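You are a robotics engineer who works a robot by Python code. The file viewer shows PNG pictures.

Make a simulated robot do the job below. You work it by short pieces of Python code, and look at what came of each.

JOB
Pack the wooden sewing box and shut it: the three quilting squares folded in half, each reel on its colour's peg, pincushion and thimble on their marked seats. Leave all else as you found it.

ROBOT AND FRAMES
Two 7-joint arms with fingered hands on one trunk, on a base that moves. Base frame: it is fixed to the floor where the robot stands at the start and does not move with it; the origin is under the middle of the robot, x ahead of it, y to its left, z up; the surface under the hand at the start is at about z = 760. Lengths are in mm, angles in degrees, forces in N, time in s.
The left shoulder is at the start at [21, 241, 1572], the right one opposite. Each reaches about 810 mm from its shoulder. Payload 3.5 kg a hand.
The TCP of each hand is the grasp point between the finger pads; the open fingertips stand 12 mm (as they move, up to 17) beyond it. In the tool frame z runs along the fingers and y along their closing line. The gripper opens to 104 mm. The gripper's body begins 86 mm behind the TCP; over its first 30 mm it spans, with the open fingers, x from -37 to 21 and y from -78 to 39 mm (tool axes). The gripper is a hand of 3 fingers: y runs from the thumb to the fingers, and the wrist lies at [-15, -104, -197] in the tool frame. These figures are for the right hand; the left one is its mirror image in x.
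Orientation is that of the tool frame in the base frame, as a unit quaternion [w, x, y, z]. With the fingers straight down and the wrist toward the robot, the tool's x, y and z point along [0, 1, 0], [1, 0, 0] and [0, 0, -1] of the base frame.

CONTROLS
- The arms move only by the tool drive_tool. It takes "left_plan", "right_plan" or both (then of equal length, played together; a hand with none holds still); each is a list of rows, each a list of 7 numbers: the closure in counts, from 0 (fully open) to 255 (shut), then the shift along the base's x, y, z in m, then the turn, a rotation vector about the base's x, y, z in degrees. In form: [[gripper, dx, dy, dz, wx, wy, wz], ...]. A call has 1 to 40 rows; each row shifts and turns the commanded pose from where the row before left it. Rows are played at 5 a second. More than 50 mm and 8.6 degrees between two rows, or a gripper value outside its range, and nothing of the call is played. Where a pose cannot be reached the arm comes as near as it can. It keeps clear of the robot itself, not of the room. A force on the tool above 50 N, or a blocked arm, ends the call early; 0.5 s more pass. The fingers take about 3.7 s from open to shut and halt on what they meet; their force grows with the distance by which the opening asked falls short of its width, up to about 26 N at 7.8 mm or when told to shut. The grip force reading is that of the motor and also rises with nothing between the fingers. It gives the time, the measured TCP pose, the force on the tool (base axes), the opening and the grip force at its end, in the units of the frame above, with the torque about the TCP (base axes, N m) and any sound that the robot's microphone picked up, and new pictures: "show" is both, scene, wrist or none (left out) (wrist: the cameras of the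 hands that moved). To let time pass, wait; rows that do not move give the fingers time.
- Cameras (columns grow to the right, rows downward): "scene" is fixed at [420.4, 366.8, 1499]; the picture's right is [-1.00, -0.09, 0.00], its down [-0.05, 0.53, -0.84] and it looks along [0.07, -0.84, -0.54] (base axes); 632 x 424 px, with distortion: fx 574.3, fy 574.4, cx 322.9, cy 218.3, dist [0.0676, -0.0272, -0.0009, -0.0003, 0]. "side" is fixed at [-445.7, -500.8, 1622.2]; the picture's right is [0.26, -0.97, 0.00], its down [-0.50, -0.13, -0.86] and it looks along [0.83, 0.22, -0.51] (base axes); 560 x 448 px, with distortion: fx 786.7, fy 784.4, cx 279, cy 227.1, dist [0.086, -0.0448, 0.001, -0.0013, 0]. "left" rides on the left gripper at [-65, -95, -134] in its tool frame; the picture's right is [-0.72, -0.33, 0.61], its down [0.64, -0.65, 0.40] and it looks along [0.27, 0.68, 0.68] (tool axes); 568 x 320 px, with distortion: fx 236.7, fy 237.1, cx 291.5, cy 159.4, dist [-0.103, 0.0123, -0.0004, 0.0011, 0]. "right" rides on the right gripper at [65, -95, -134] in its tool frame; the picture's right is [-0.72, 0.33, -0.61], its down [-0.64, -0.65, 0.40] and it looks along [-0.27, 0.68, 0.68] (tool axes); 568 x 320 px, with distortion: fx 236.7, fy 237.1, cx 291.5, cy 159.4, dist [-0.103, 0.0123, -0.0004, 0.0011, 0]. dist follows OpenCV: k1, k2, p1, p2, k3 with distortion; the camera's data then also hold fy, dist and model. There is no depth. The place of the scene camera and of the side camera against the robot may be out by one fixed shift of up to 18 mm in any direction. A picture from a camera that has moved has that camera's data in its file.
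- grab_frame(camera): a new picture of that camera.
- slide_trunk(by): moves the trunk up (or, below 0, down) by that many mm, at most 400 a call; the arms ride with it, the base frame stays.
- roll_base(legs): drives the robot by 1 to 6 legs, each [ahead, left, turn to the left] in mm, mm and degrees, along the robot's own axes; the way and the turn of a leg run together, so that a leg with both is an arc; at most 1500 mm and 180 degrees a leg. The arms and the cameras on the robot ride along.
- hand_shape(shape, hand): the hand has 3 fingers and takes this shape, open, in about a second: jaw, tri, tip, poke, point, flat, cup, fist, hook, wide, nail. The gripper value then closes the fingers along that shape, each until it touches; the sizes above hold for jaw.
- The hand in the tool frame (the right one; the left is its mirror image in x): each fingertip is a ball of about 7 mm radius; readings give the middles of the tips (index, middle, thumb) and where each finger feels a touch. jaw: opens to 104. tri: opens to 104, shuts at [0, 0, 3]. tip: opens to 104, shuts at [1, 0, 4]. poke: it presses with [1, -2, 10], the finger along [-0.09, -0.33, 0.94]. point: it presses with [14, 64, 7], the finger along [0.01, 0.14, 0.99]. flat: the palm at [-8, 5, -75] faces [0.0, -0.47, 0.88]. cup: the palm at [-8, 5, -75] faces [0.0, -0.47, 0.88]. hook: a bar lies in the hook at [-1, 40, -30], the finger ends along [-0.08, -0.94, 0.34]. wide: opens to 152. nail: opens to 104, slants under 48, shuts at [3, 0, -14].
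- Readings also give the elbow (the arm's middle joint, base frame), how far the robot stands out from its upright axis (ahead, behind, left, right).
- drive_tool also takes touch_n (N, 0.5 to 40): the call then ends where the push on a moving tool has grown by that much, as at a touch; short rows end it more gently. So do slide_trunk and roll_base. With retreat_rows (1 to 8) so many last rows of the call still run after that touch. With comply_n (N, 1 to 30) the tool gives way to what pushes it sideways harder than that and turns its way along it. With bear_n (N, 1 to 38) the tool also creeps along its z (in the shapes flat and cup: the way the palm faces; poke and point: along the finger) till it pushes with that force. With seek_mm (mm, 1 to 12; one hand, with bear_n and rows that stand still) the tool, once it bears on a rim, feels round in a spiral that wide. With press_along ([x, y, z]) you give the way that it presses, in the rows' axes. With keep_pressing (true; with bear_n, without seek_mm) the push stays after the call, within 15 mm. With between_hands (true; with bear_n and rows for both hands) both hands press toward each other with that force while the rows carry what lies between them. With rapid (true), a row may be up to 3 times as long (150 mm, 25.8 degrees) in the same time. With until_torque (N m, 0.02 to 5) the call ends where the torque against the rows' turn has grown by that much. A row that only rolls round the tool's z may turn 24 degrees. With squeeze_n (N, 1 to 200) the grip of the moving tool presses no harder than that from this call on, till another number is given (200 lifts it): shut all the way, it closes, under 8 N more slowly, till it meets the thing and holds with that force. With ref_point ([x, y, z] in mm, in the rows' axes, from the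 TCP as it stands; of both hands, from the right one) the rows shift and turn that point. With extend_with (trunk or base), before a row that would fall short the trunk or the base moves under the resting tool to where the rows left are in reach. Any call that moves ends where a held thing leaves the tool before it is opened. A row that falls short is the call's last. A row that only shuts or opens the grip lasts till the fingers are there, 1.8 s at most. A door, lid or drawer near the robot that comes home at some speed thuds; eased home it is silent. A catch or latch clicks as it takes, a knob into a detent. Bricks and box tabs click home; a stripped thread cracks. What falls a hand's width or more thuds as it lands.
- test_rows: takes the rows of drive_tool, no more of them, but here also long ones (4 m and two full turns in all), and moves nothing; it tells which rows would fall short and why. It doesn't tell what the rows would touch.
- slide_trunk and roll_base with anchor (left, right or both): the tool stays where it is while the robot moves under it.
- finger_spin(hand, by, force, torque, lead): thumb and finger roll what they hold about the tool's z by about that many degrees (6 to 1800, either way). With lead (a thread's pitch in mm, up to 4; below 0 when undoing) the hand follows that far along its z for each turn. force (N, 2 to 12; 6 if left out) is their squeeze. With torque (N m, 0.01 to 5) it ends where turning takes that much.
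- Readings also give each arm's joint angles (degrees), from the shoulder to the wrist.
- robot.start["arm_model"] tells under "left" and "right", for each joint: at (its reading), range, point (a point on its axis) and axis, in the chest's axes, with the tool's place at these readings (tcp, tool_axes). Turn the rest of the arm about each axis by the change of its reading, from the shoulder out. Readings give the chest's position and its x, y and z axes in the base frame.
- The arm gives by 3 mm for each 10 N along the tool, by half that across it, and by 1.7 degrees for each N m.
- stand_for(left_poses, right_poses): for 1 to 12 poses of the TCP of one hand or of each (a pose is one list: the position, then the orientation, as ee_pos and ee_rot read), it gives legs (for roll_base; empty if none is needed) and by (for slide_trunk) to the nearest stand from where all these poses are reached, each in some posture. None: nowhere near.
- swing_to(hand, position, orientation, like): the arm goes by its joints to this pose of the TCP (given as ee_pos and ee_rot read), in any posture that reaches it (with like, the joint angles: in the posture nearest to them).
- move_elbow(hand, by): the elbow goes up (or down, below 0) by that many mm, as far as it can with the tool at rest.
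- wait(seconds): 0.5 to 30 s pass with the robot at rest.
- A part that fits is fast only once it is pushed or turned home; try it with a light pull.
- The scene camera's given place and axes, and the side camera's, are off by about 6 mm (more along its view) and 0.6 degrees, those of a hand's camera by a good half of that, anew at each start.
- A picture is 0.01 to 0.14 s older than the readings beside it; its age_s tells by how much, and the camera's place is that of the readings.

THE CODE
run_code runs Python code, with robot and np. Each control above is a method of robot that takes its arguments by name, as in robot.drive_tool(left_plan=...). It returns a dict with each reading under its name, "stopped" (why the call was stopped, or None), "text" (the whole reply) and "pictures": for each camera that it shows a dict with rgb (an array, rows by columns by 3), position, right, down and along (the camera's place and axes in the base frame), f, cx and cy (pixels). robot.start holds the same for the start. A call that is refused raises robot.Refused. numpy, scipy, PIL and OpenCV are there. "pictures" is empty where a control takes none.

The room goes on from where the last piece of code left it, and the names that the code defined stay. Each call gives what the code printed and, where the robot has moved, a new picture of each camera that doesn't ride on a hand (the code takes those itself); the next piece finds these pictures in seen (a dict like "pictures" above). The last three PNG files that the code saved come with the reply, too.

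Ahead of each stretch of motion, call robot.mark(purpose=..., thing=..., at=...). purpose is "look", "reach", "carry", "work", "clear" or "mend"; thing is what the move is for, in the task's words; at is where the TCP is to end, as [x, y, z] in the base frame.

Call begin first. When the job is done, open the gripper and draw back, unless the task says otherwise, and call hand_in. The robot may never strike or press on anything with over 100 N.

Request:
begin()

```text
The code runs in /workdir/runs/start0.
t: 0.0
left_ee_pos: [282.8, -18.3, 1111.7]
left_ee_rot: [0.0, 0.707, 0.707, 0.0]
left_wrist_force: [0.0, 0.0, 0.0]
left_moment: [0.0, 0.0, 0.0]
left_finger_gap: 103.7
left_grip_force: 0.1
left_shape: jaw
left_fingertips: [[-6.1, 57.8, 3.2], [10.7, 59.0, 4.1], [-0.4, -58.6, 1.8]]
left_joint angles: [8.2, 7.6, -66.9, 106.9, -23.5, -88.2, 65.7]
left_elbow: [75.0, 254.0, 1275.0]
right_ee_pos: [375.6, -425.2, 1101.2]
right_ee_rot: [0.0, 0.707, 0.707, 0.0]
right_wrist_force: [0.0, 0.0, 0.0]
right_moment: [0.0, 0.0, 0.0]
right_finger_gap: 103.7
right_grip_force: 0.0
right_shape: jaw
right_fingertips: [[5.7, 57.8, 2.2], [-11.4, 59.1, 4.8], [-0.1, -59.0, 2.8]]
right_joint angles: [-0.2, 67.9, -35.1, 98.7, 30.2, -30.3, 44.7]
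right_elbow: [43.0, -514.0, 1444.0]
trunk travel left (down, up): [-667.0, 88.0]
robot x, y, heading: [0.0, 0.2, -0.0]
stands out: [450.0, 240.0, 320.0, 580.0]
chest position: [0.6, 0.0, 1572.5]
chest axes: [[1.0, 0.0, -0.0017], [0.0, 1.0, 0.0], [0.0017, 0.0, 1.0]]
at 0 s; pictures: scene, side
```

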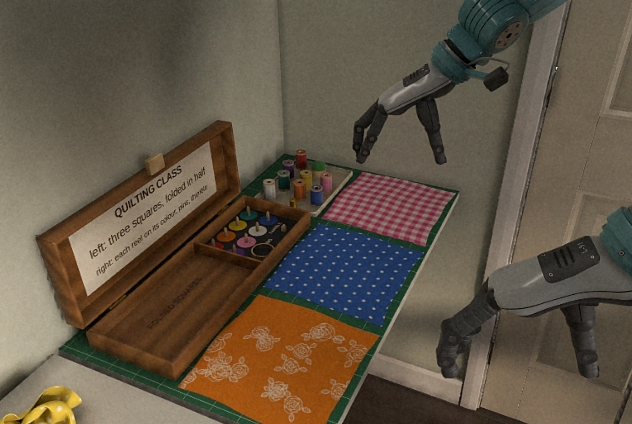

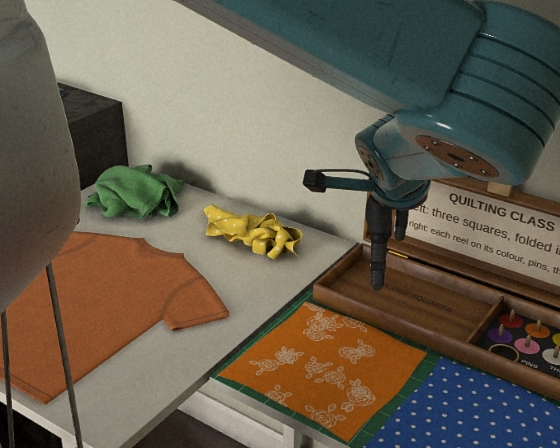

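```python
import numpy as np, cv2
from PIL import Image
print(robot.start.keys())
for k,v in robot.start.items():
    if k not in ('pictures','text'): print(k, v)
P=robot.start['pictures']
for k,v in P.items(): print(k,{a:b for a,b in v.items() if a!='rgb'})
def save(img,name,s=1,crop=None):
    if crop is not None: img=img[crop[1]:crop[3],crop[0]:crop[2]]
    im=Image.fromarray(np.ascontiguousarray(img))
    if s!=1: im=im.resize((int(im.width*s),int(im.height*s)),Image.BICUBIC)
    im.save(name)
save(P['scene']['rgb'],'a.png',5,(180,130,380,290))
l=robot.grab_frame(camera='left'); r=robot.grab_frame(camera='right')
print(l.keys(), l['text'])
save(l['pictures']['left']['rgb'],'l.png',2); save(r['pictures']['right']['rgb'],'r.png',2)
```

```text
dict_keys(['stopped', 'text', 't', 'left_ee_pos', 'left_ee_rot', 'left_wrist_force', 'left_moment', 'left_finger_gap', 'left_grip_force', 'left_shape', 'left_fingertips', 'left_joint angles', 'left_elbow', 'right_ee_pos', 'right_ee_rot', 'right_wrist_force', 'right_moment', 'right_finger_gap', 'right_grip_force', 'right_shape', 'right_fingertips', 'right_joint angles', 'right_elbow', 'trunk travel left (down, up)', 'robot x, y, heading', 'stands out', 'chest position', 'chest axes', 'pictures', 'arm_model'])
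stopped None
t 0.0
left_ee_pos [282.8, -18.3, 1111.7]
left_ee_rot [0.0, 0.707, 0.707, 0.0]
left_wrist_force [0.0, 0.0, 0.0]
left_moment [0.0, 0.0, 0.0]
left_finger_gap 103.7
left_grip_force 0.1
left_shape jaw
left_fingertips [[-6.1, 57.8, 3.2], [10.7, 59.0, 4.1], [-0.4, -58.6, 1.8]]
left_joint angles [8.2, 7.6, -66.9, 106.9, -23.5, -88.2, 65.7]
left_elbow [75.0, 254.0, 1275.0]
right_ee_pos [375.6, -425.2, 1101.2]
right_ee_rot [0.0, 0.707, 0.707, 0.0]
right_wrist_force [0.0, 0.0, 0.0]
right_moment [0.0, 0.0, 0.0]
right_finger_gap 103.7
right_grip_force 0.0
right_shape jaw
right_fingertips [[5.7, 57.8, 2.2], [-11.4, 59.1, 4.8], [-0.1, -59.0, 2.8]]
right_joint angles [-0.2, 67.9, -35.1, 98.7, 30.2, -30.3, 44.7]
right_elbow [43.0, -514.0, 1444.0]
trunk travel left (down, up) [-667.0, 88.0]
robot x, y, heading [0.0, 0.2, -0.0]
stands out [450.0, 240.0, 320.0, 580.0]
chest position [0.6, 0.0, 1572.5]
chest axes [[1.0, 0.0, -0.0017], [0.0, 1.0, 0.0], [0.0017, 0.0, 1.0]]
arm_model {'left': {'at': [8.24, 7.64, -66.91, 106.87, -23.45, -88.2, 65.74], 'range': [[-66.0, 170.0], [-23.0, 147.0], [-147.0, 147.0], [2.0, 144.0], [-164.0, 164.0], [-115.0, 115.0], [-172.0, 172.0]], 'point': [[20.0, 173.5, 0.0], [20.0, 240.5, 0.0], [32.8, 252.5, -88.8], [74.5, 254.4, -297.7], [112.7, 169.3, -305.4], [178.4, -3.2, -263.2], [211.5, -3.2, -307.1]], 'axis': [[0.0, -1.0, 0.0], [0.9897, 0.0, 0.1433], [-0.1421, -0.1329, 0.9809], [-0.903, -0.3886, -0.1834], [-0.3469, 0.9111, -0.2227], [-0.7274, -0.4112, -0.5493], [-0.6026, 0.0, 0.798]], 'slides': [False, False, False, False, False, False, False], 'tcp': [283.0, -18.3, -460.3], 'tool_axes': [[-0.0003, 1.0, -0.0002], [1.0, 0.0003, 0.001], [0.001, -0.0002, -1.0]]}, 'right': {'at': [-0.23, 67.89, -35.12, 98.75, 30.2, -30.26, 44.71], 'range': [[-66.0, 170.0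], [-23.0, 147.0], [-147.0, 147.0], [2.0, 144.0], [-164.0, 164.0], [-115.0, 115.0], [-172.0, 172.0]], 'point': [[20.0, -173.5, 0.0], [20.0, -240.5, 0.0], [19.9, -324.4, -34.1], [43.0, -513.7, -128.9], [118.3, -507.5, -184.1], [271.0, -440.3, -273.6], [304.2, -440.3, -317.5]], 'axis': [[0.0, -1.0, 0.0], [-1.0, 0.0, 0.0041], [-0.0015, -0.9265, -0.3764], [0.5784, -0.3078, 0.7554], [0.8065, 0.3549, -0.4729], [0.5615, -0.7101, 0.4247], [0.6033, 0.0002, -0.7975]], 'slides': [False, False, False, False, False, False, False], 'tcp': [375.8, -425.2, -470.7], 'tool_axes': [[-0.0007, 1.0, -0.0003], [1.0, 0.0007, 0.0019], [0.0019, -0.0003, -1.0]]}}
scene {'position': array([ 420.4,  366.8, 1499. ]), 'right': array([-0.9962, -0.0872,  0.    ]), 'down': array([-0.0467,  0.5334, -0.8446]), 'along': array([ 0.0737, -0.8414, -0.5354]), 'f': 574.3, 'cx': 322.9, 'cy': 218.3, 'fy': 574.4, 'dist': array([ 0.0676, -0.0272, -0.0009, -0.0003,  0.    ]), 'model': 'radial', 'age_s': 0.092}
right {'position': array([ 280.8, -361. , 1234.7]), 'right': array([ 0.3257, -0.7189,  0.614 ]), 'down': array([-0.6527, -0.6408, -0.404 ]), 'along': array([ 0.684 , -0.2692, -0.678 ]), 'f': 236.7, 'cx': 291.5, 'cy': 159.4, 'fy': 237.1, 'dist': array([-0.103 ,  0.0123, -0.0004,  0.0011,  0.    ]), 'model': 'radial', 'age_s': 0.123}
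left {'position': array([ 187.7,  -83.1, 1246.5]), 'right': array([-0.3268, -0.7194, -0.6129]), 'down': array([-0.6525,  0.6409, -0.4044]), 'along': array([ 0.6838,  0.2678, -0.6788]), 'f': 236.7, 'cx': 291.5, 'cy': 159.4, 'fy': 237.1, 'dist': array([-0.103 ,  0.0123, -0.0004,  0.0011,  0.    ]), 'model': 'radial', 'age_s': 0.122}
side {'position': array([-445.7, -500.8, 1622.2]), 'right': array([ 0.2605, -0.9655,  0.    ]), 'down': array([-0.4953, -0.1336, -0.8584]), 'along': array([ 0.8288,  0.2236, -0.513 ]), 'f': 786.7, 'cx': 279.0, 'cy': 227.1, 'fy': 784.4, 'dist': array([ 0.086 , -0.0448,  0.001 , -0.0013,  0.    ]), 'model': 'radial', 'age_s': 0.102}
dict_keys(['stopped', 'text', 'taken', 'pictures']) taken
at 0 s; pictures: a.png, l.png, r.png
```

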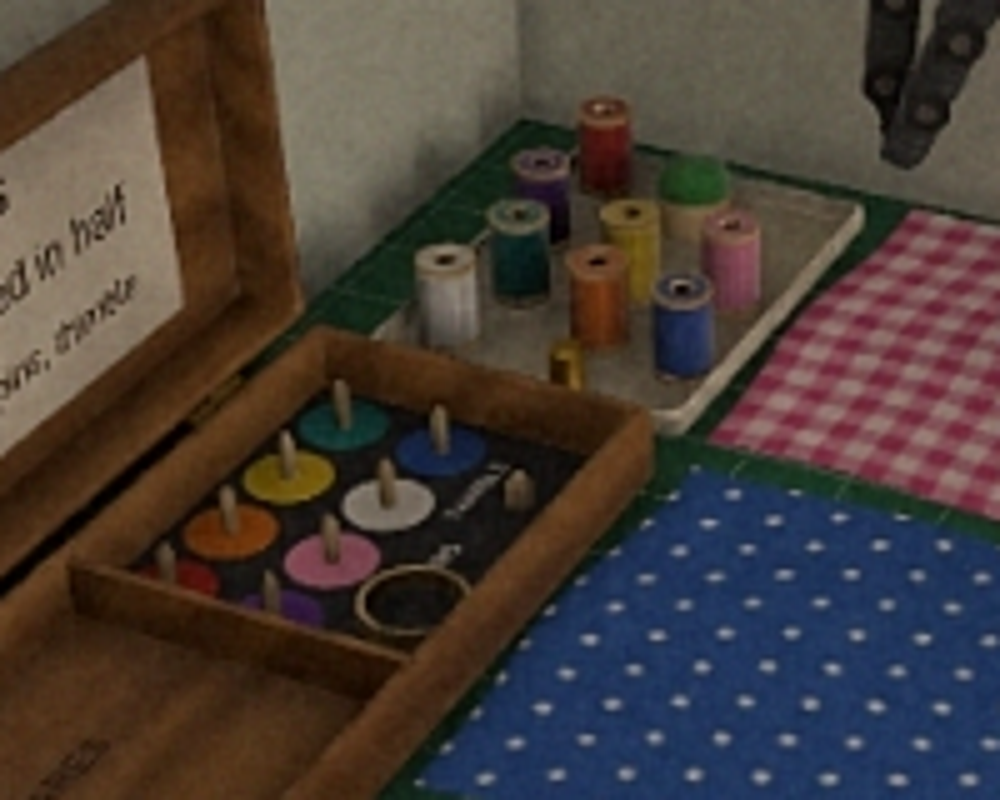

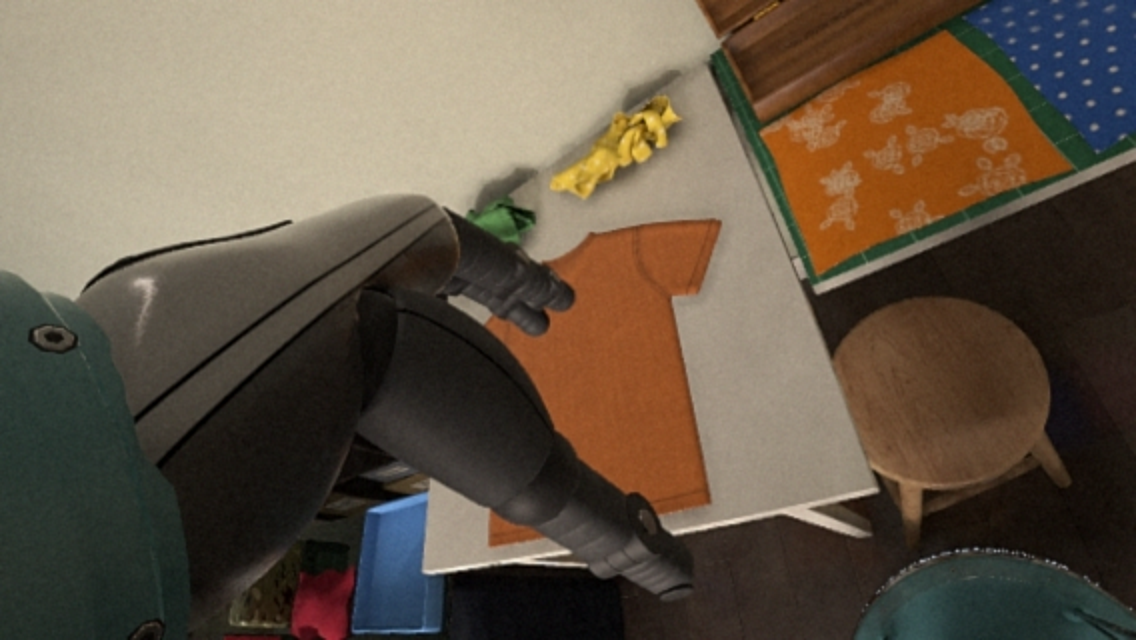

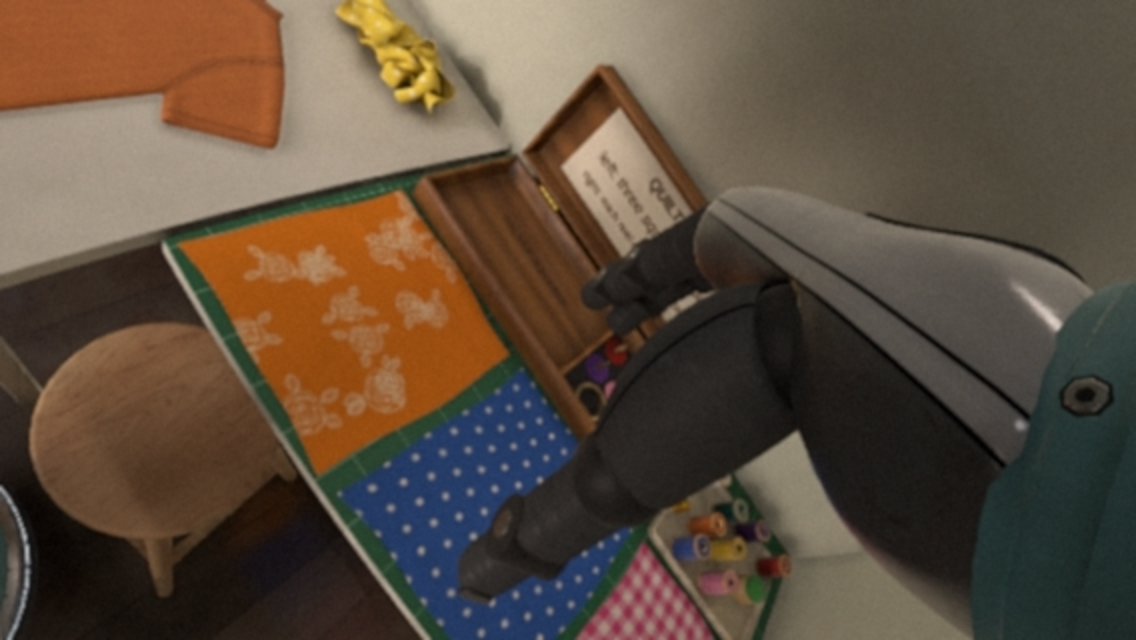

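```python
from scipy.spatial.transform import Rotation as Rot
def Kd(c):
    K=np.array([[c['f'],0,c['cx']],[0,c.get('fy',c['f']),c['cy']],[0,0,1.]])
    return K,np.array(c['dist'],float)
def Rc(c):
    R=np.array([c['right'],c['down'],c['along']],float)
    u,s,vt=np.linalg.svd(R); return u@vt
def proj(c,X):
    X=np.atleast_2d(np.array(X,float)); K,d=Kd(c)
    p=(X-np.array(c['position']))@Rc(c).T
    x=p[:,0]/p[:,2]; y=p[:,1]/p[:,2]; r2=x*x+y*y
    k1,k2,p1,p2,k3=d
    f=1+k1*r2+k2*r2*r2+k3*r2**3
    xd=x*f+2*p1*x*y+p2*(r2+2*x*x); yd=y*f+p1*(r2+2*y*y)+2*p2*x*y
    o=np.c_[K[0,0]*xd+K[0,2],K[1,1]*yd+K[1,2]]
    o[(p[:,2]<=0)|(r2>4.5)]=-1e4
    return o
def ray(c,uv):
    K,d=Kd(c); uv=np.atleast_2d(np.array(uv,float))
    n=cv2.undistortPointsIter(uv.reshape(-1,1,2),K,d,None,None,(cv2.TERM_CRITERIA_COUNT|cv2.TERM_CRITERIA_EPS,100,1e-9)).reshape(-1,2)
    v=np.c_[n,np.ones(len(n))]@Rc(c)
    return v/np.linalg.norm(v,axis=1,keepdims=True)
def onz(c,uv,z):
    v=ray(c,uv); p=np.array(c['position'],float)
    return p+v*((z-p[2])/v[:,2])[:,None]
def tri(obs):
    A=np.zeros((3,3));b=np.zeros(3)
    for c,uv in obs:
        v=ray(c,uv)[0]; M=np.eye(3)-np.outer(v,v); A+=M; b+=M@np.array(c['position'])
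    X=np.linalg.solve(A,b)
    return X,[np.round(proj(c,X)[0]-np.array(uv),1) for c,uv in obs]
def top(c,z,x0,x1,y0,y1,s=1.5,grid=50,gain=1.0):
    # picture: up = +x, left = +y
    H=int((x1-x0)*s); W=int((y1-y0)*s)
    xs=x1-(np.arange(H)+.5)/s; ys=y1-(np.arange(W)+.5)/s
    XX,YY=np.meshgrid(xs,ys,indexing='ij')
    uv=proj(c,np.c_[XX.ravel(),YY.ravel(),np.full(XX.size,z)]).astype(np.float32)
    im=cv2.remap(c['rgb'],uv[:,0].reshape(H,W),uv[:,1].reshape(H,W),cv2.INTER_CUBIC)
    im=np.clip(im.astype(float)*gain,0,255).astype(np.uint8)
    if grid:
        ov=im.copy()
        for x in np.arange(np.ceil(x0/grid)*grid,x1,grid):
            r=int((x1-x)*s); cv2.line(ov,(0,r),(W,r),(255,255,255),1)
        for y in np.arange(np.ceil(y0/grid)*grid,y1,grid):
            q=int((y1-y)*s); cv2.line(ov,(q,0),(q,H),(255,255,255),1)
        im=cv2.addWeighted(im,.75,ov,.25,0)
        for x in np.arange(np.ceil(x0/grid)*grid,x1,grid):
            cv2.putText(im,str(int(x)),(2,int((x1-x)*s)-2),cv2.FONT_HERSHEY_SIMPLEX,.4,(255,255,0),1)
        for y in np.arange(np.ceil(y0/grid)*grid,y1,grid):
            cv2.putText(im,str(int(y)),(int((y1-y)*s)+2,12),cv2.FONT_HERSHEY_SIMPLEX,.4,(255,255,0),1)
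    return im
S0=P['scene']; D0=P['side']; R0=r['pictures']['right']; L0=l['pictures']['left']
save(top(S0,760,200,850,-1100,50,1.2,gain=1.4),'a.png')
save(top(R0,760,200,850,-1100,50,1.2,gain=1.2),'b.png')
save(top(D0,760,200,850,-1100,50,1.2,gain=1.4),'c.png')
```

```text
at 0 s; pictures: a.png, b.png, c.png
```

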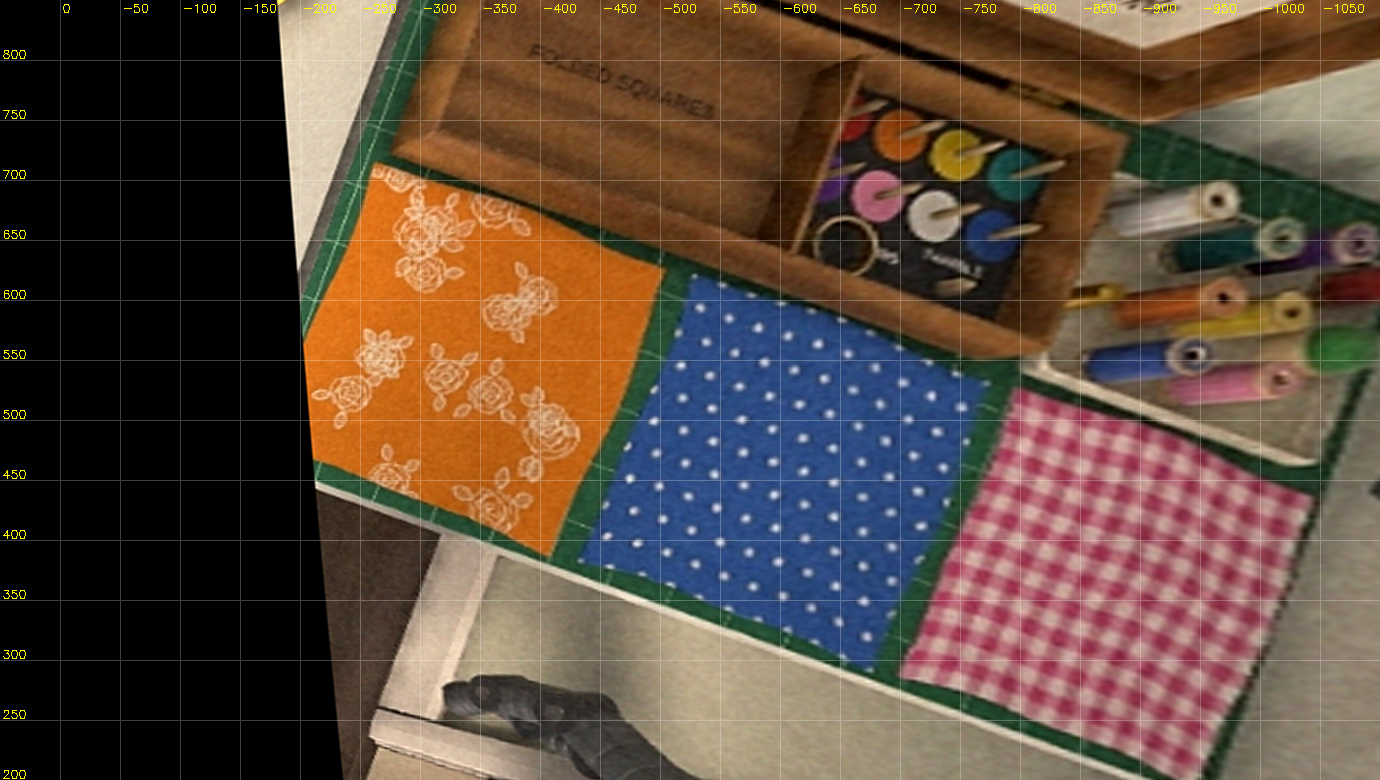

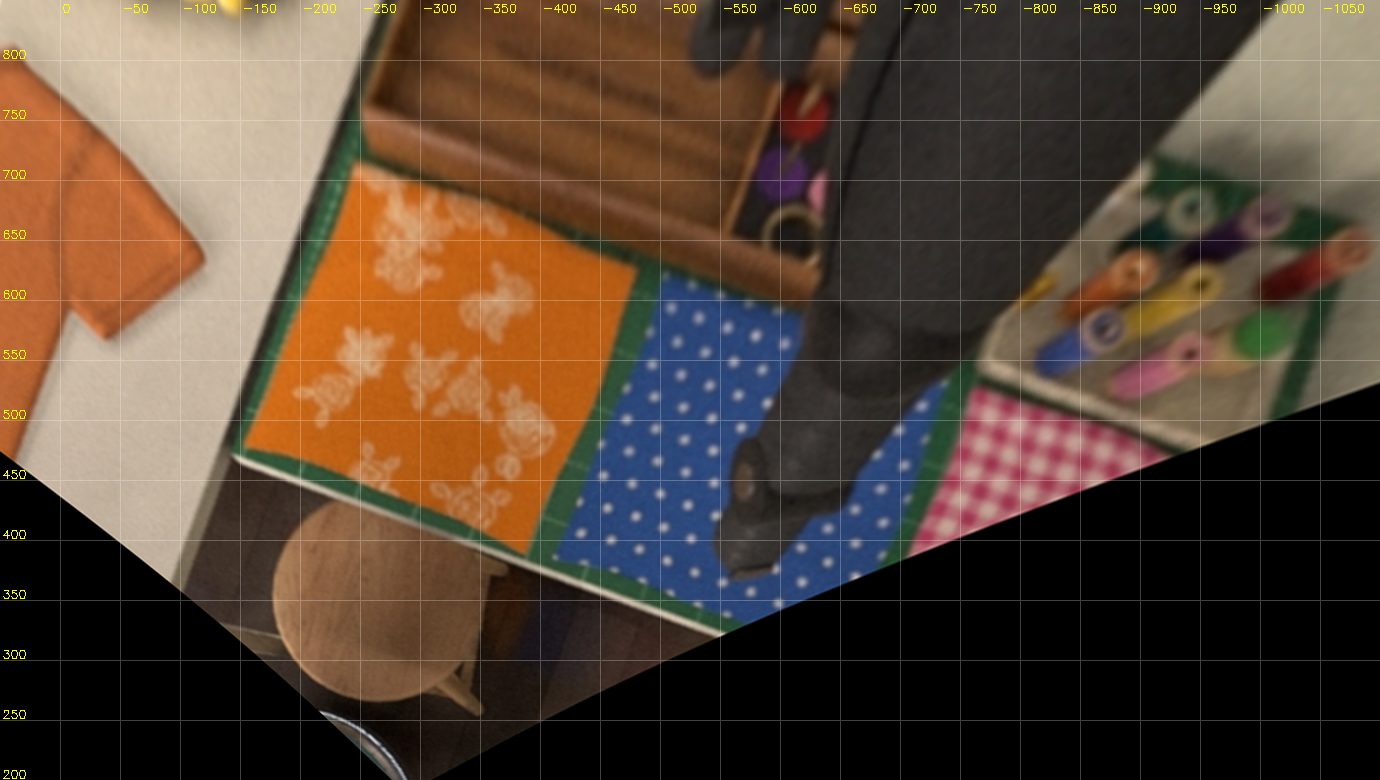

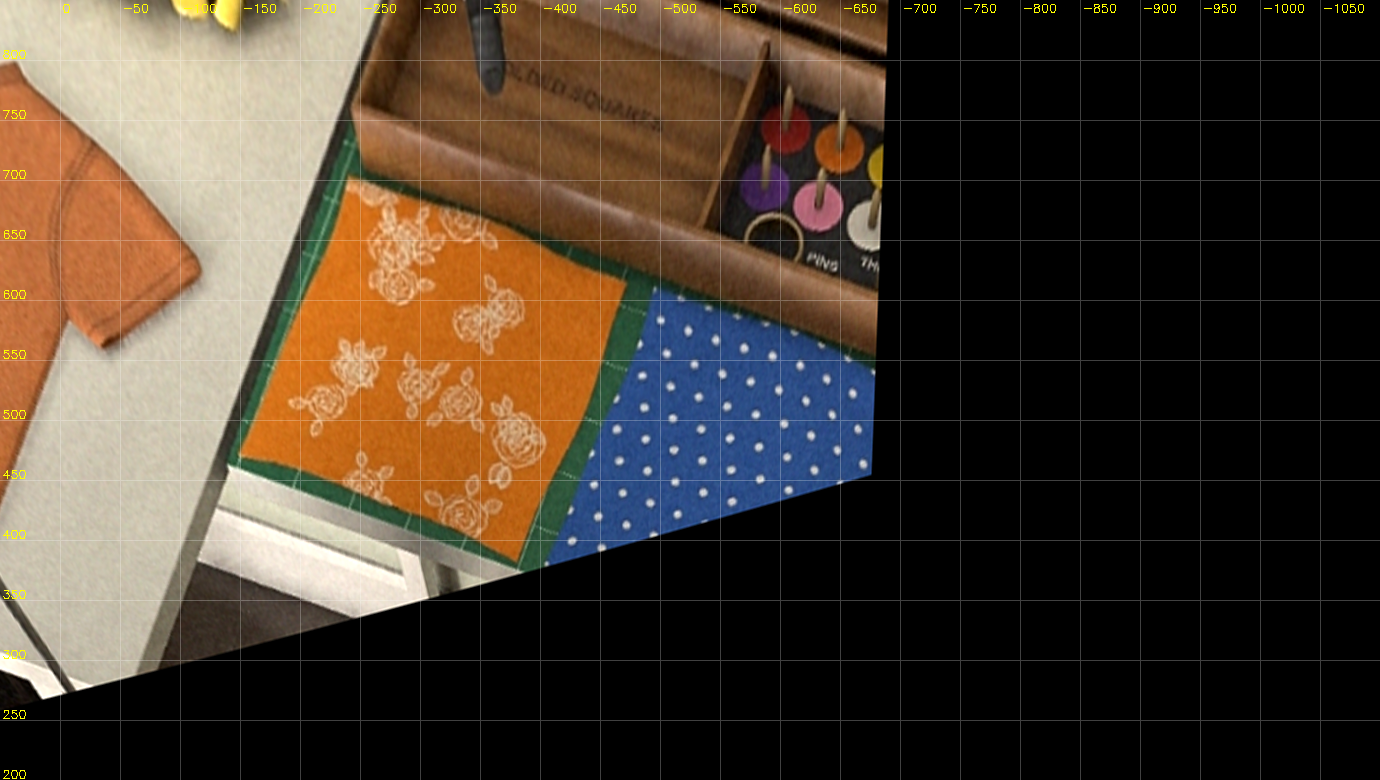

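```python
TH=np.radians(-20.3)
U=np.array([np.cos(TH),np.sin(TH),0]);V=np.array([-np.sin(TH),np.cos(TH),0]);Z=np.array([0,0,1.])
M=np.array([U,V,Z])
def T(X): return np.round(np.array(X)@M.T,1)   # base -> table
def B(X): return np.array(X,float)@M
def topT(c,z,u0,u1,v0,v1,s=1.5,grid=50,gain=1.0):
    c2=dict(c); 
    for k in ('position','right','down','along'): c2[k]=np.array(c[k],float)@M.T
    return top(c2,z,u0,u1,v0,v1,s,grid,gain)
print('stool',tri([(L0,(471,195)),(R0,(75,215))]))
X,_=tri([(L0,(471,195)),(R0,(75,215))]); print(T(X))
print('wall floor line',T(onz(S0,[(366,375),(420,393),(475,410),(550,428)],0)))
print('table corners',T(onz(S0,[(460,191),(287,154),(59,350),(345,422)],760)))
print('wall corner',T(onz(S0,[(284,150)],760)))
save(np.hstack([topT(L0,450,-300,700,-700,500,0.6,100,1.5),topT(R0,450,-300,700,-700,500,0.6,100,1.5)]),'a.png')
save(np.hstack([topT(L0,0,-300,900,-1000,500,0.5,100,2.5),topT(R0,0,-300,900,-1000,500,0.5,100,2.5)]),'b.png')
save(np.clip(S0['rgb']*1.5,0,255).astype(np.uint8),'c.png',2.2)
```

```text
stool (array([ 374.52055663, -208.58336435,  509.71057603]), [array([0.2, 0.1]), array([ 0.1, -0.2])])
[423.6 -65.7 509.7]
wall floor line [[ 720.4 -811.6    0. ]
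 [ 532.6 -816.7    0. ]
 [ 356.  -827.2    0. ]
 [ 136.2 -860.5    0. ]]
table corners [[ 500.9 -834.8  760. ]
 [1009.4 -835.6  760. ]
 [ 997.9   21.1  760. ]
 [ 485.2  -50.9  760. ]]
wall corner [[1030.1 -855.4  760. ]]
at 0 s; pictures: a.png, b.png, c.png
```

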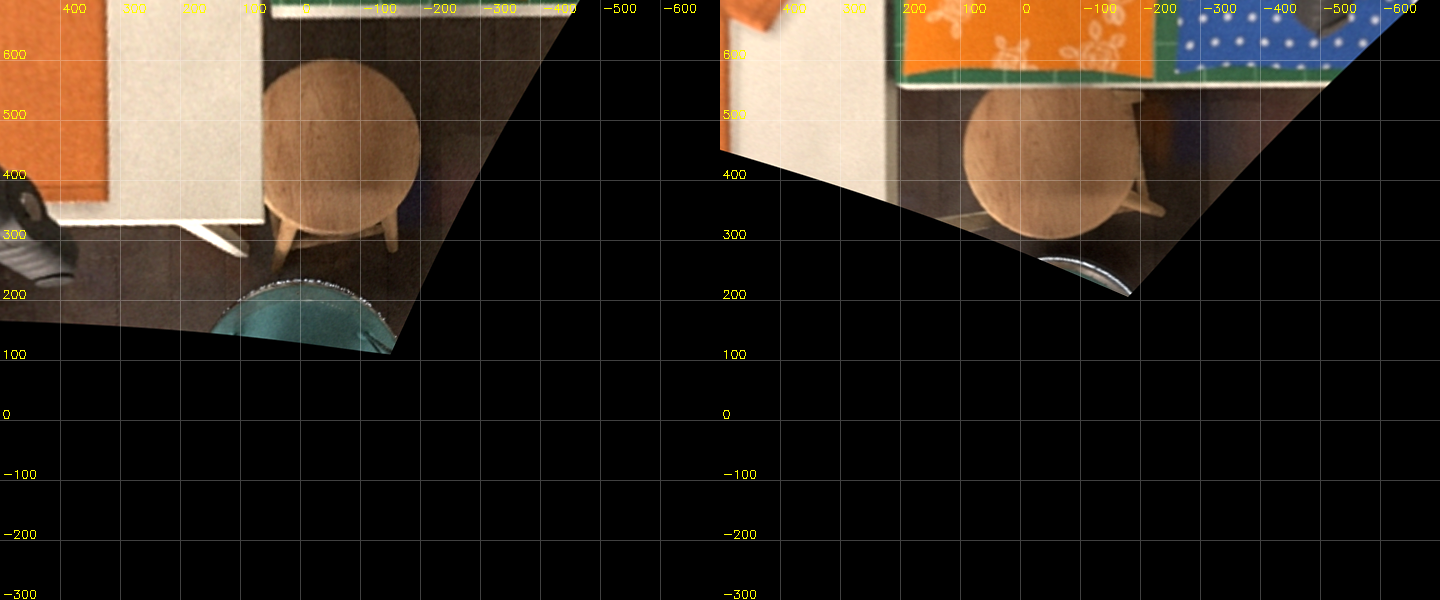

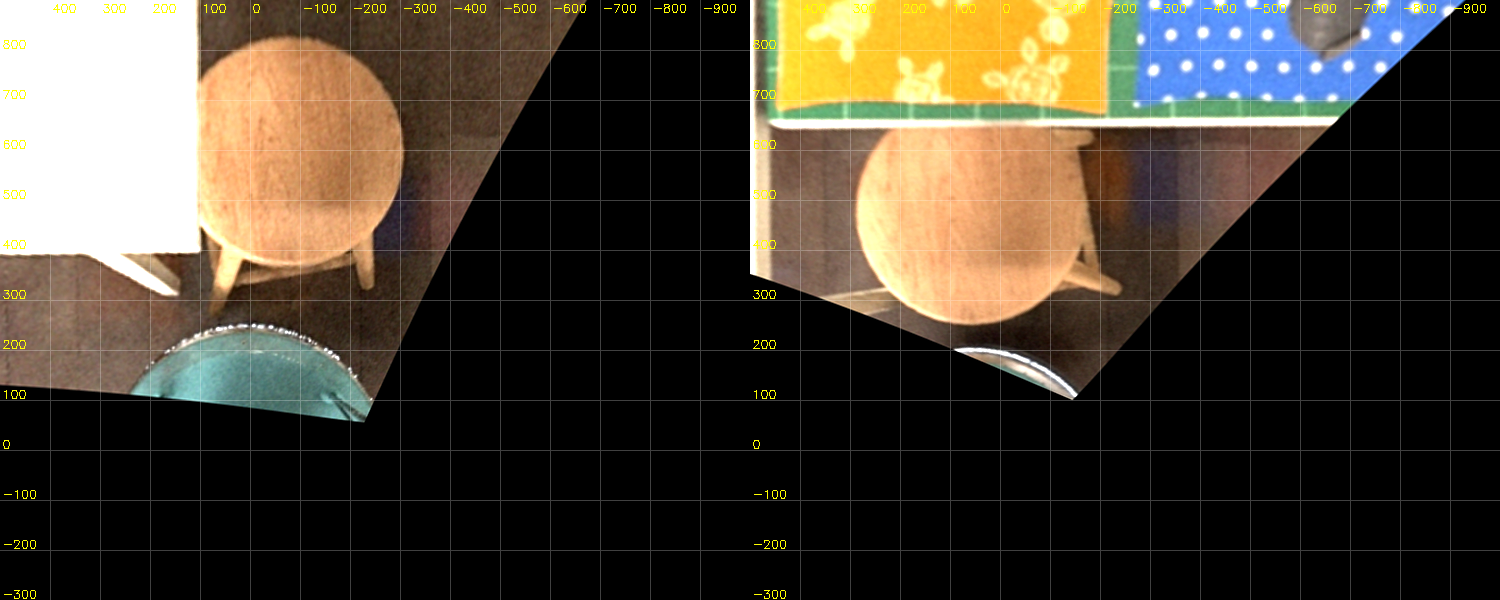

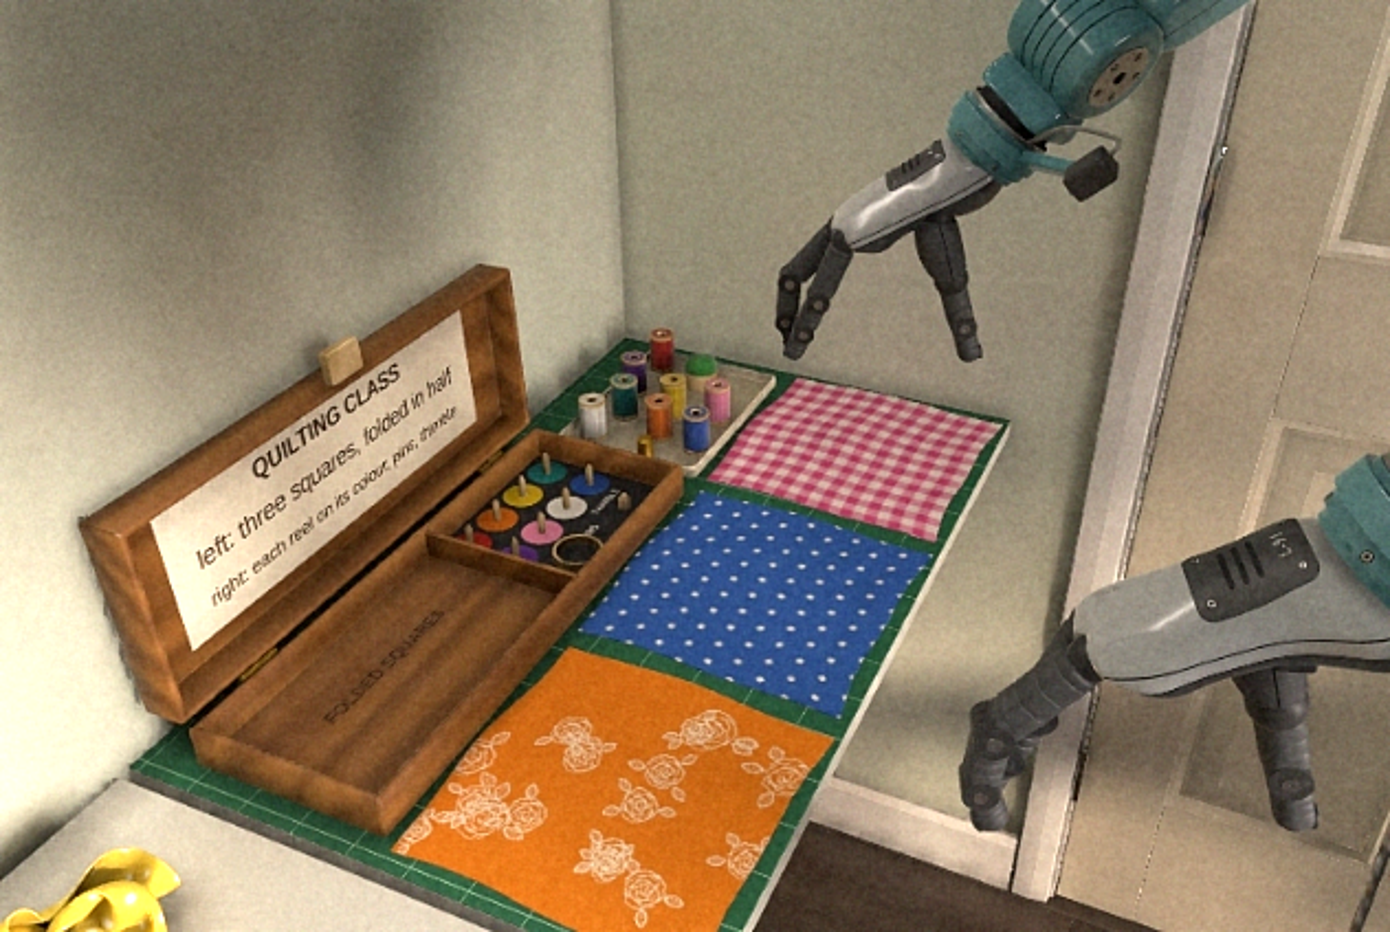

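```python
RD=np.array([[0,1,0],[1,0,0],[0,0,-1.]]).T   # columns: tool axes in base
def ori(yaw=0,pitch=0,roll=0):
    # yaw about z relative to table; pitch>0: fingers point forward; roll about the forward axis
    return Rot.from_euler('z',np.degrees(TH)+yaw,degrees=True)*Rot.from_euler('x',roll,degrees=True)*Rot.from_euler('y',-pitch,degrees=True)*Rot.from_matrix(RD)
def q(R): x=R.as_quat(); return [float(x[3]),float(x[0]),float(x[1]),float(x[2])]
def fromq(qq): return Rot.from_quat([qq[1],qq[2],qq[3],qq[0]])
def pose(u,v,z,**k): return [float(a) for a in B([u,v,z])]+q(ori(**k))
def sf(Lp,Rp):
    kw={}
    if Lp: kw['left_poses']=Lp
    if Rp: kw['right_poses']=Rp
    o=robot.stand_for(**kw); print(o['text']); return o
sf([pose(515,-15,765),pose(740,-15,765),pose(865,-85,790)],[pose(515,-215,765),pose(740,-215,765),pose(865,-285,790)])
sf([pose(515,-575,765),pose(740,-575,765),pose(865,-85,790)],[pose(515,-775,765),pose(740,-775,765),pose(865,-285,790)])
sf(None,[pose(930,-750,810),pose(930,-370,810),pose(800,-600,810)])
sf([pose(930,-750,810),pose(930,-370,810),pose(800,-600,810)],None)
print(robot.test_rows(right_plan=[[0,0.2,0,-0.33,0,0,0]])['text'])
print(robot.test_rows(right_plan=[[0,0.4,0.1,-0.33,0,0,0]])['text'])
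```

```text
legs: [[0.0, -450.0, 0.0]]
by: -600.0
legs: None
by: None
legs: [[0.0, -450.0, 0.0], [0.0, 0.0, 15.0]]
by: -600.0
legs: [[225.0, -600.0, 0.0], [0.0, 0.0, -60.0]]
by: -400.0
right hand would fall short: row 1 (row 1: the arm is stretched; short by 211.0 mm and 0.0 degrees; the last pose is in reach with the trunk moved by -350.0 mm; with extend_with the robot looks for a place from which the rows are in reach)
right fingertips at the last pose, as now bent (base frame): [[634.0, -419.0, 768.0], [635.0, -436.0, 767.0], [517.0, -425.0, 769.0]]
right hand would fall short: row 1 (row 1: the arm is stretched; short by 335.0 mm and 0.0 degrees; the last pose is in reach with the trunk moved by -600.0 mm; with extend_with the robot looks for a place from which the rows are in reach)
right fingertips at the last pose, as now bent (base frame): [[834.0, -319.0, 768.0], [835.0, -336.0, 767.0], [717.0, -325.0, 769.0]]
at 0 s; pictures: scene, side
```

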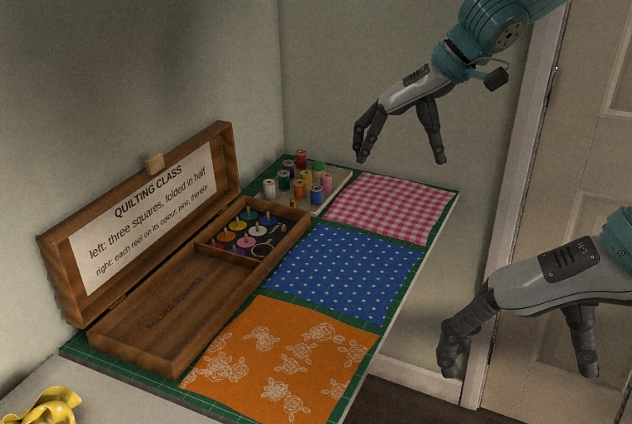

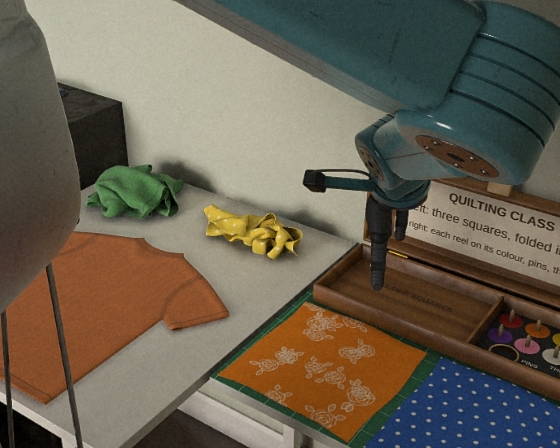

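```python
import re
p0=np.array(robot.start['right_ee_pos'])
for z in (770,900):
  for x in range(450,1000,50):
    d=(np.array([x,-241,z])-p0)/1000
    t=robot.test_rows(right_plan=[[0,*d,0,0,0]])['text']
    print(z,x,t.split('\n')[0][30:260])
```

```text
770 450 ow 1 (row 1: the arm is stretched; short by 130.0 mm and 0.0 degrees; the last pose is in reach with the trunk moved by -200.0 mm; with extend_with the robot looks for a place from which the rows are in reach)
770 500 ow 1 (row 1: the arm is stretched; short by 158.0 mm and 0.0 degrees; the last pose is in reach with the trunk moved by -250.0 mm; with extend_with the robot looks for a place from which the rows are in reach)
770 550 ow 1 (row 1: the arm is stretched; short by 190.0 mm and 0.0 degrees; the last pose is in reach with the trunk moved by -250.0 mm; with extend_with the robot looks for a place from which the rows are in reach)
770 600 ow 1 (row 1: the arm is stretched; short by 219.0 mm and 0.0 degrees; the last pose is in reach with the trunk moved by -300.0 mm; with extend_with the robot looks for a place from which the rows are in reach)
770 650 ow 1 (row 1: the arm is stretched; short by 253.0 mm and 0.0 degrees; the last pose is in reach with the trunk moved by -400.0 mm; with extend_with the robot looks for a place from which the rows are in reach)
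770 700 ow 1 (row 1: the arm is stretched; short by 285.0 mm and 0.0 degrees; the last pose is in reach with the trunk moved by -450.0 mm; with extend_with the robot looks for a place from which the rows are in reach)
770 750 ow 1 (row 1: the arm is stretched; short by 322.0 mm and 0.0 degrees; the last pose is in reach with the trunk moved by -550.0 mm; with extend_with the robot looks for a place from which the rows are in reach)
770 800 ow 1 (row 1: the arm is stretched; short by 362.0 mm and 0.0 degrees; the last pose is in reach with the trunk moved by -600.0 mm; with extend_with the robot looks for a place from which the rows are in reach)
770 850 ow 1 (row 1: the arm is stretched; short by 401.0 mm and 0.0 degrees; the last pose is in reach with the trunk moved by -650.0 mm; with extend_with the robot looks for a place from which the rows are in reach)
770 900 ow 1 (row 1: the arm is stretched; short by 442.0 mm and 0.0 degrees; no clear posture reaches the last pose from here; it does with the base 300.0 mm ahead and 0.0 to the left and the trunk moved by -300.0; with extend_with the r
770 950 ow 1 (row 1: the arm is stretched; short by 484.0 mm and 0.0 degrees; no clear posture reaches the last pose from here; it does with the base 450.0 mm ahead and 0.0 to the left and the trunk moved by -300.0; with extend_with the r
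900 450 
900 500 ow 1 (row 1: the arm is stretched; short by 30.0 mm and 0.0 degrees; the last pose is in reach with the trunk moved by -100.0 mm; with extend_with the robot looks for a place from which the rows are in reach)
900 550 ow 1 (row 1: the arm is stretched; short by 69.0 mm and 0.0 degrees; the last pose is in reach with the trunk moved by -150.0 mm; with extend_with the robot looks for a place from which the rows are in reach)
900 600 ow 1 (row 1: the arm is stretched; short by 110.0 mm and 0.0 degrees; the last pose is in reach with the trunk moved by -200.0 mm; with extend_with the robot looks for a place from which the rows are in reach)
900 650 ow 1 (row 1: the arm is stretched; short by 151.0 mm and 0.0 degrees; the last pose is in reach with the trunk moved by -300.0 mm; with extend_with the robot looks for a place from which the rows are in reach)
900 700 ow 1 (row 1: the arm is stretched; short by 194.0 mm and 0.0 degrees; the last pose is in reach with the trunk moved by -400.0 mm; with extend_with the robot looks for a place from which the rows are in reach)
900 750 ow 1 (row 1: the arm is stretched; short by 236.0 mm and 0.0 degrees; the last pose is in reach with the trunk moved by -500.0 mm; with extend_with the robot looks for a place from which the rows are in reach)
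900 800 ow 1 (row 1: the arm is stretched; short by 281.0 mm and 0.0 degrees; the last pose is in reach with the trunk moved by -500.0 mm; with extend_with the robot looks for a place from which the rows are in reach)
900 850 ow 1 (row 1: the arm is stretched; short by 324.0 mm and 0.0 degrees; no clear posture reaches the last pose from here; it does with the base 200.0 mm ahead and 0.0 to the left and the trunk moved by -300.0; with extend_with the r
900 900 ow 1 (row 1: the arm is stretched; short by 369.0 mm and 0.0 degrees; no clear posture reaches the last pose from here; it does with the base 300.0 mm ahead and 0.0 to the left and the trunk moved by -300.0; with extend_with the r
900 950 ow 1 (row 1: the arm is stretched; short by 414.0 mm and 0.0 degrees; no clear posture reaches the last pose from here; it does with the base 300.0 mm ahead and 0.0 to the left and the trunk moved by -300.0; with extend_with the r
at 0 s; pictures: scene, side
```

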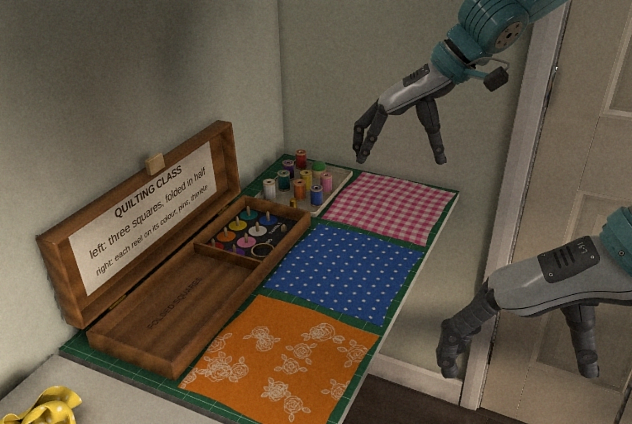

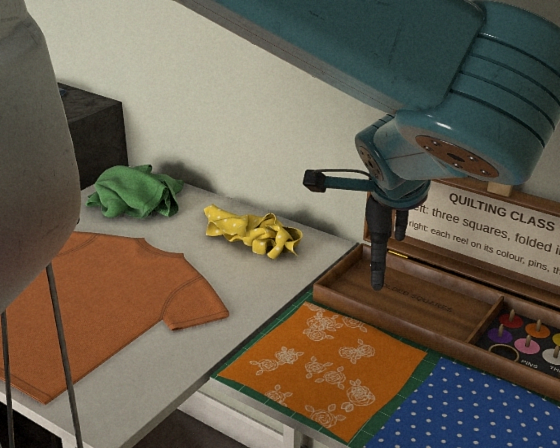

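```python
def zoom(c,crop,s,name=None,gain=1.3,step=10,pts=None):
    img=c['rgb'] if isinstance(c,dict) else c
    x0,y0,x1,y1=crop
    W=int((x1-x0)*s);H=int((y1-y0)*s)
    A=np.array([[1/s,0,x0],[0,1/s,y0]],float)   # out pixel (i) -> source x0+i/s
    im=cv2.warpAffine(img,A,(W,H),flags=cv2.INTER_CUBIC|cv2.WARP_INVERSE_MAP)
    im=np.clip(im.astype(float)*gain,0,255).astype(np.uint8)
    if step:
      for x in range(int(np.ceil(x0/step)*step),x1,step):
        X=int((x-x0)*s); cv2.line(im,(X,0),(X,6),(255,255,0),1); cv2.putText(im,str(x),(X+1,16),cv2.FONT_HERSHEY_SIMPLEX,.35,(255,255,0),1)
      for y in range(int(np.ceil(y0/step)*step),y1,step):
        Y=int((y-y0)*s); cv2.line(im,(0,Y),(6,Y),(255,255,0),1); cv2.putText(im,str(y),(8,Y+4),cv2.FONT_HERSHEY_SIMPLEX,.35,(255,255,0),1)
    if pts is not None:
        for p in pts:
            if np.all(np.abs(p)<5000): cv2.circle(im,(int(round((p[0]-x0)*s*16)),int(round((p[1]-y0)*s*16))),24,(0,255,255),-1,cv2.LINE_AA,4)
    if name: Image.fromarray(im).save(name)
    return im
zoom(S0,(20,110,480,424),3.2,'a.png',step=20)
zoom(R0,(60,20,420,320),4,'b.png',step=20)
zoom(D0,(200,220,560,448),4,'c.png',step=20)
```

```text
at 0 s; pictures: a.png, b.png, c.png
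```

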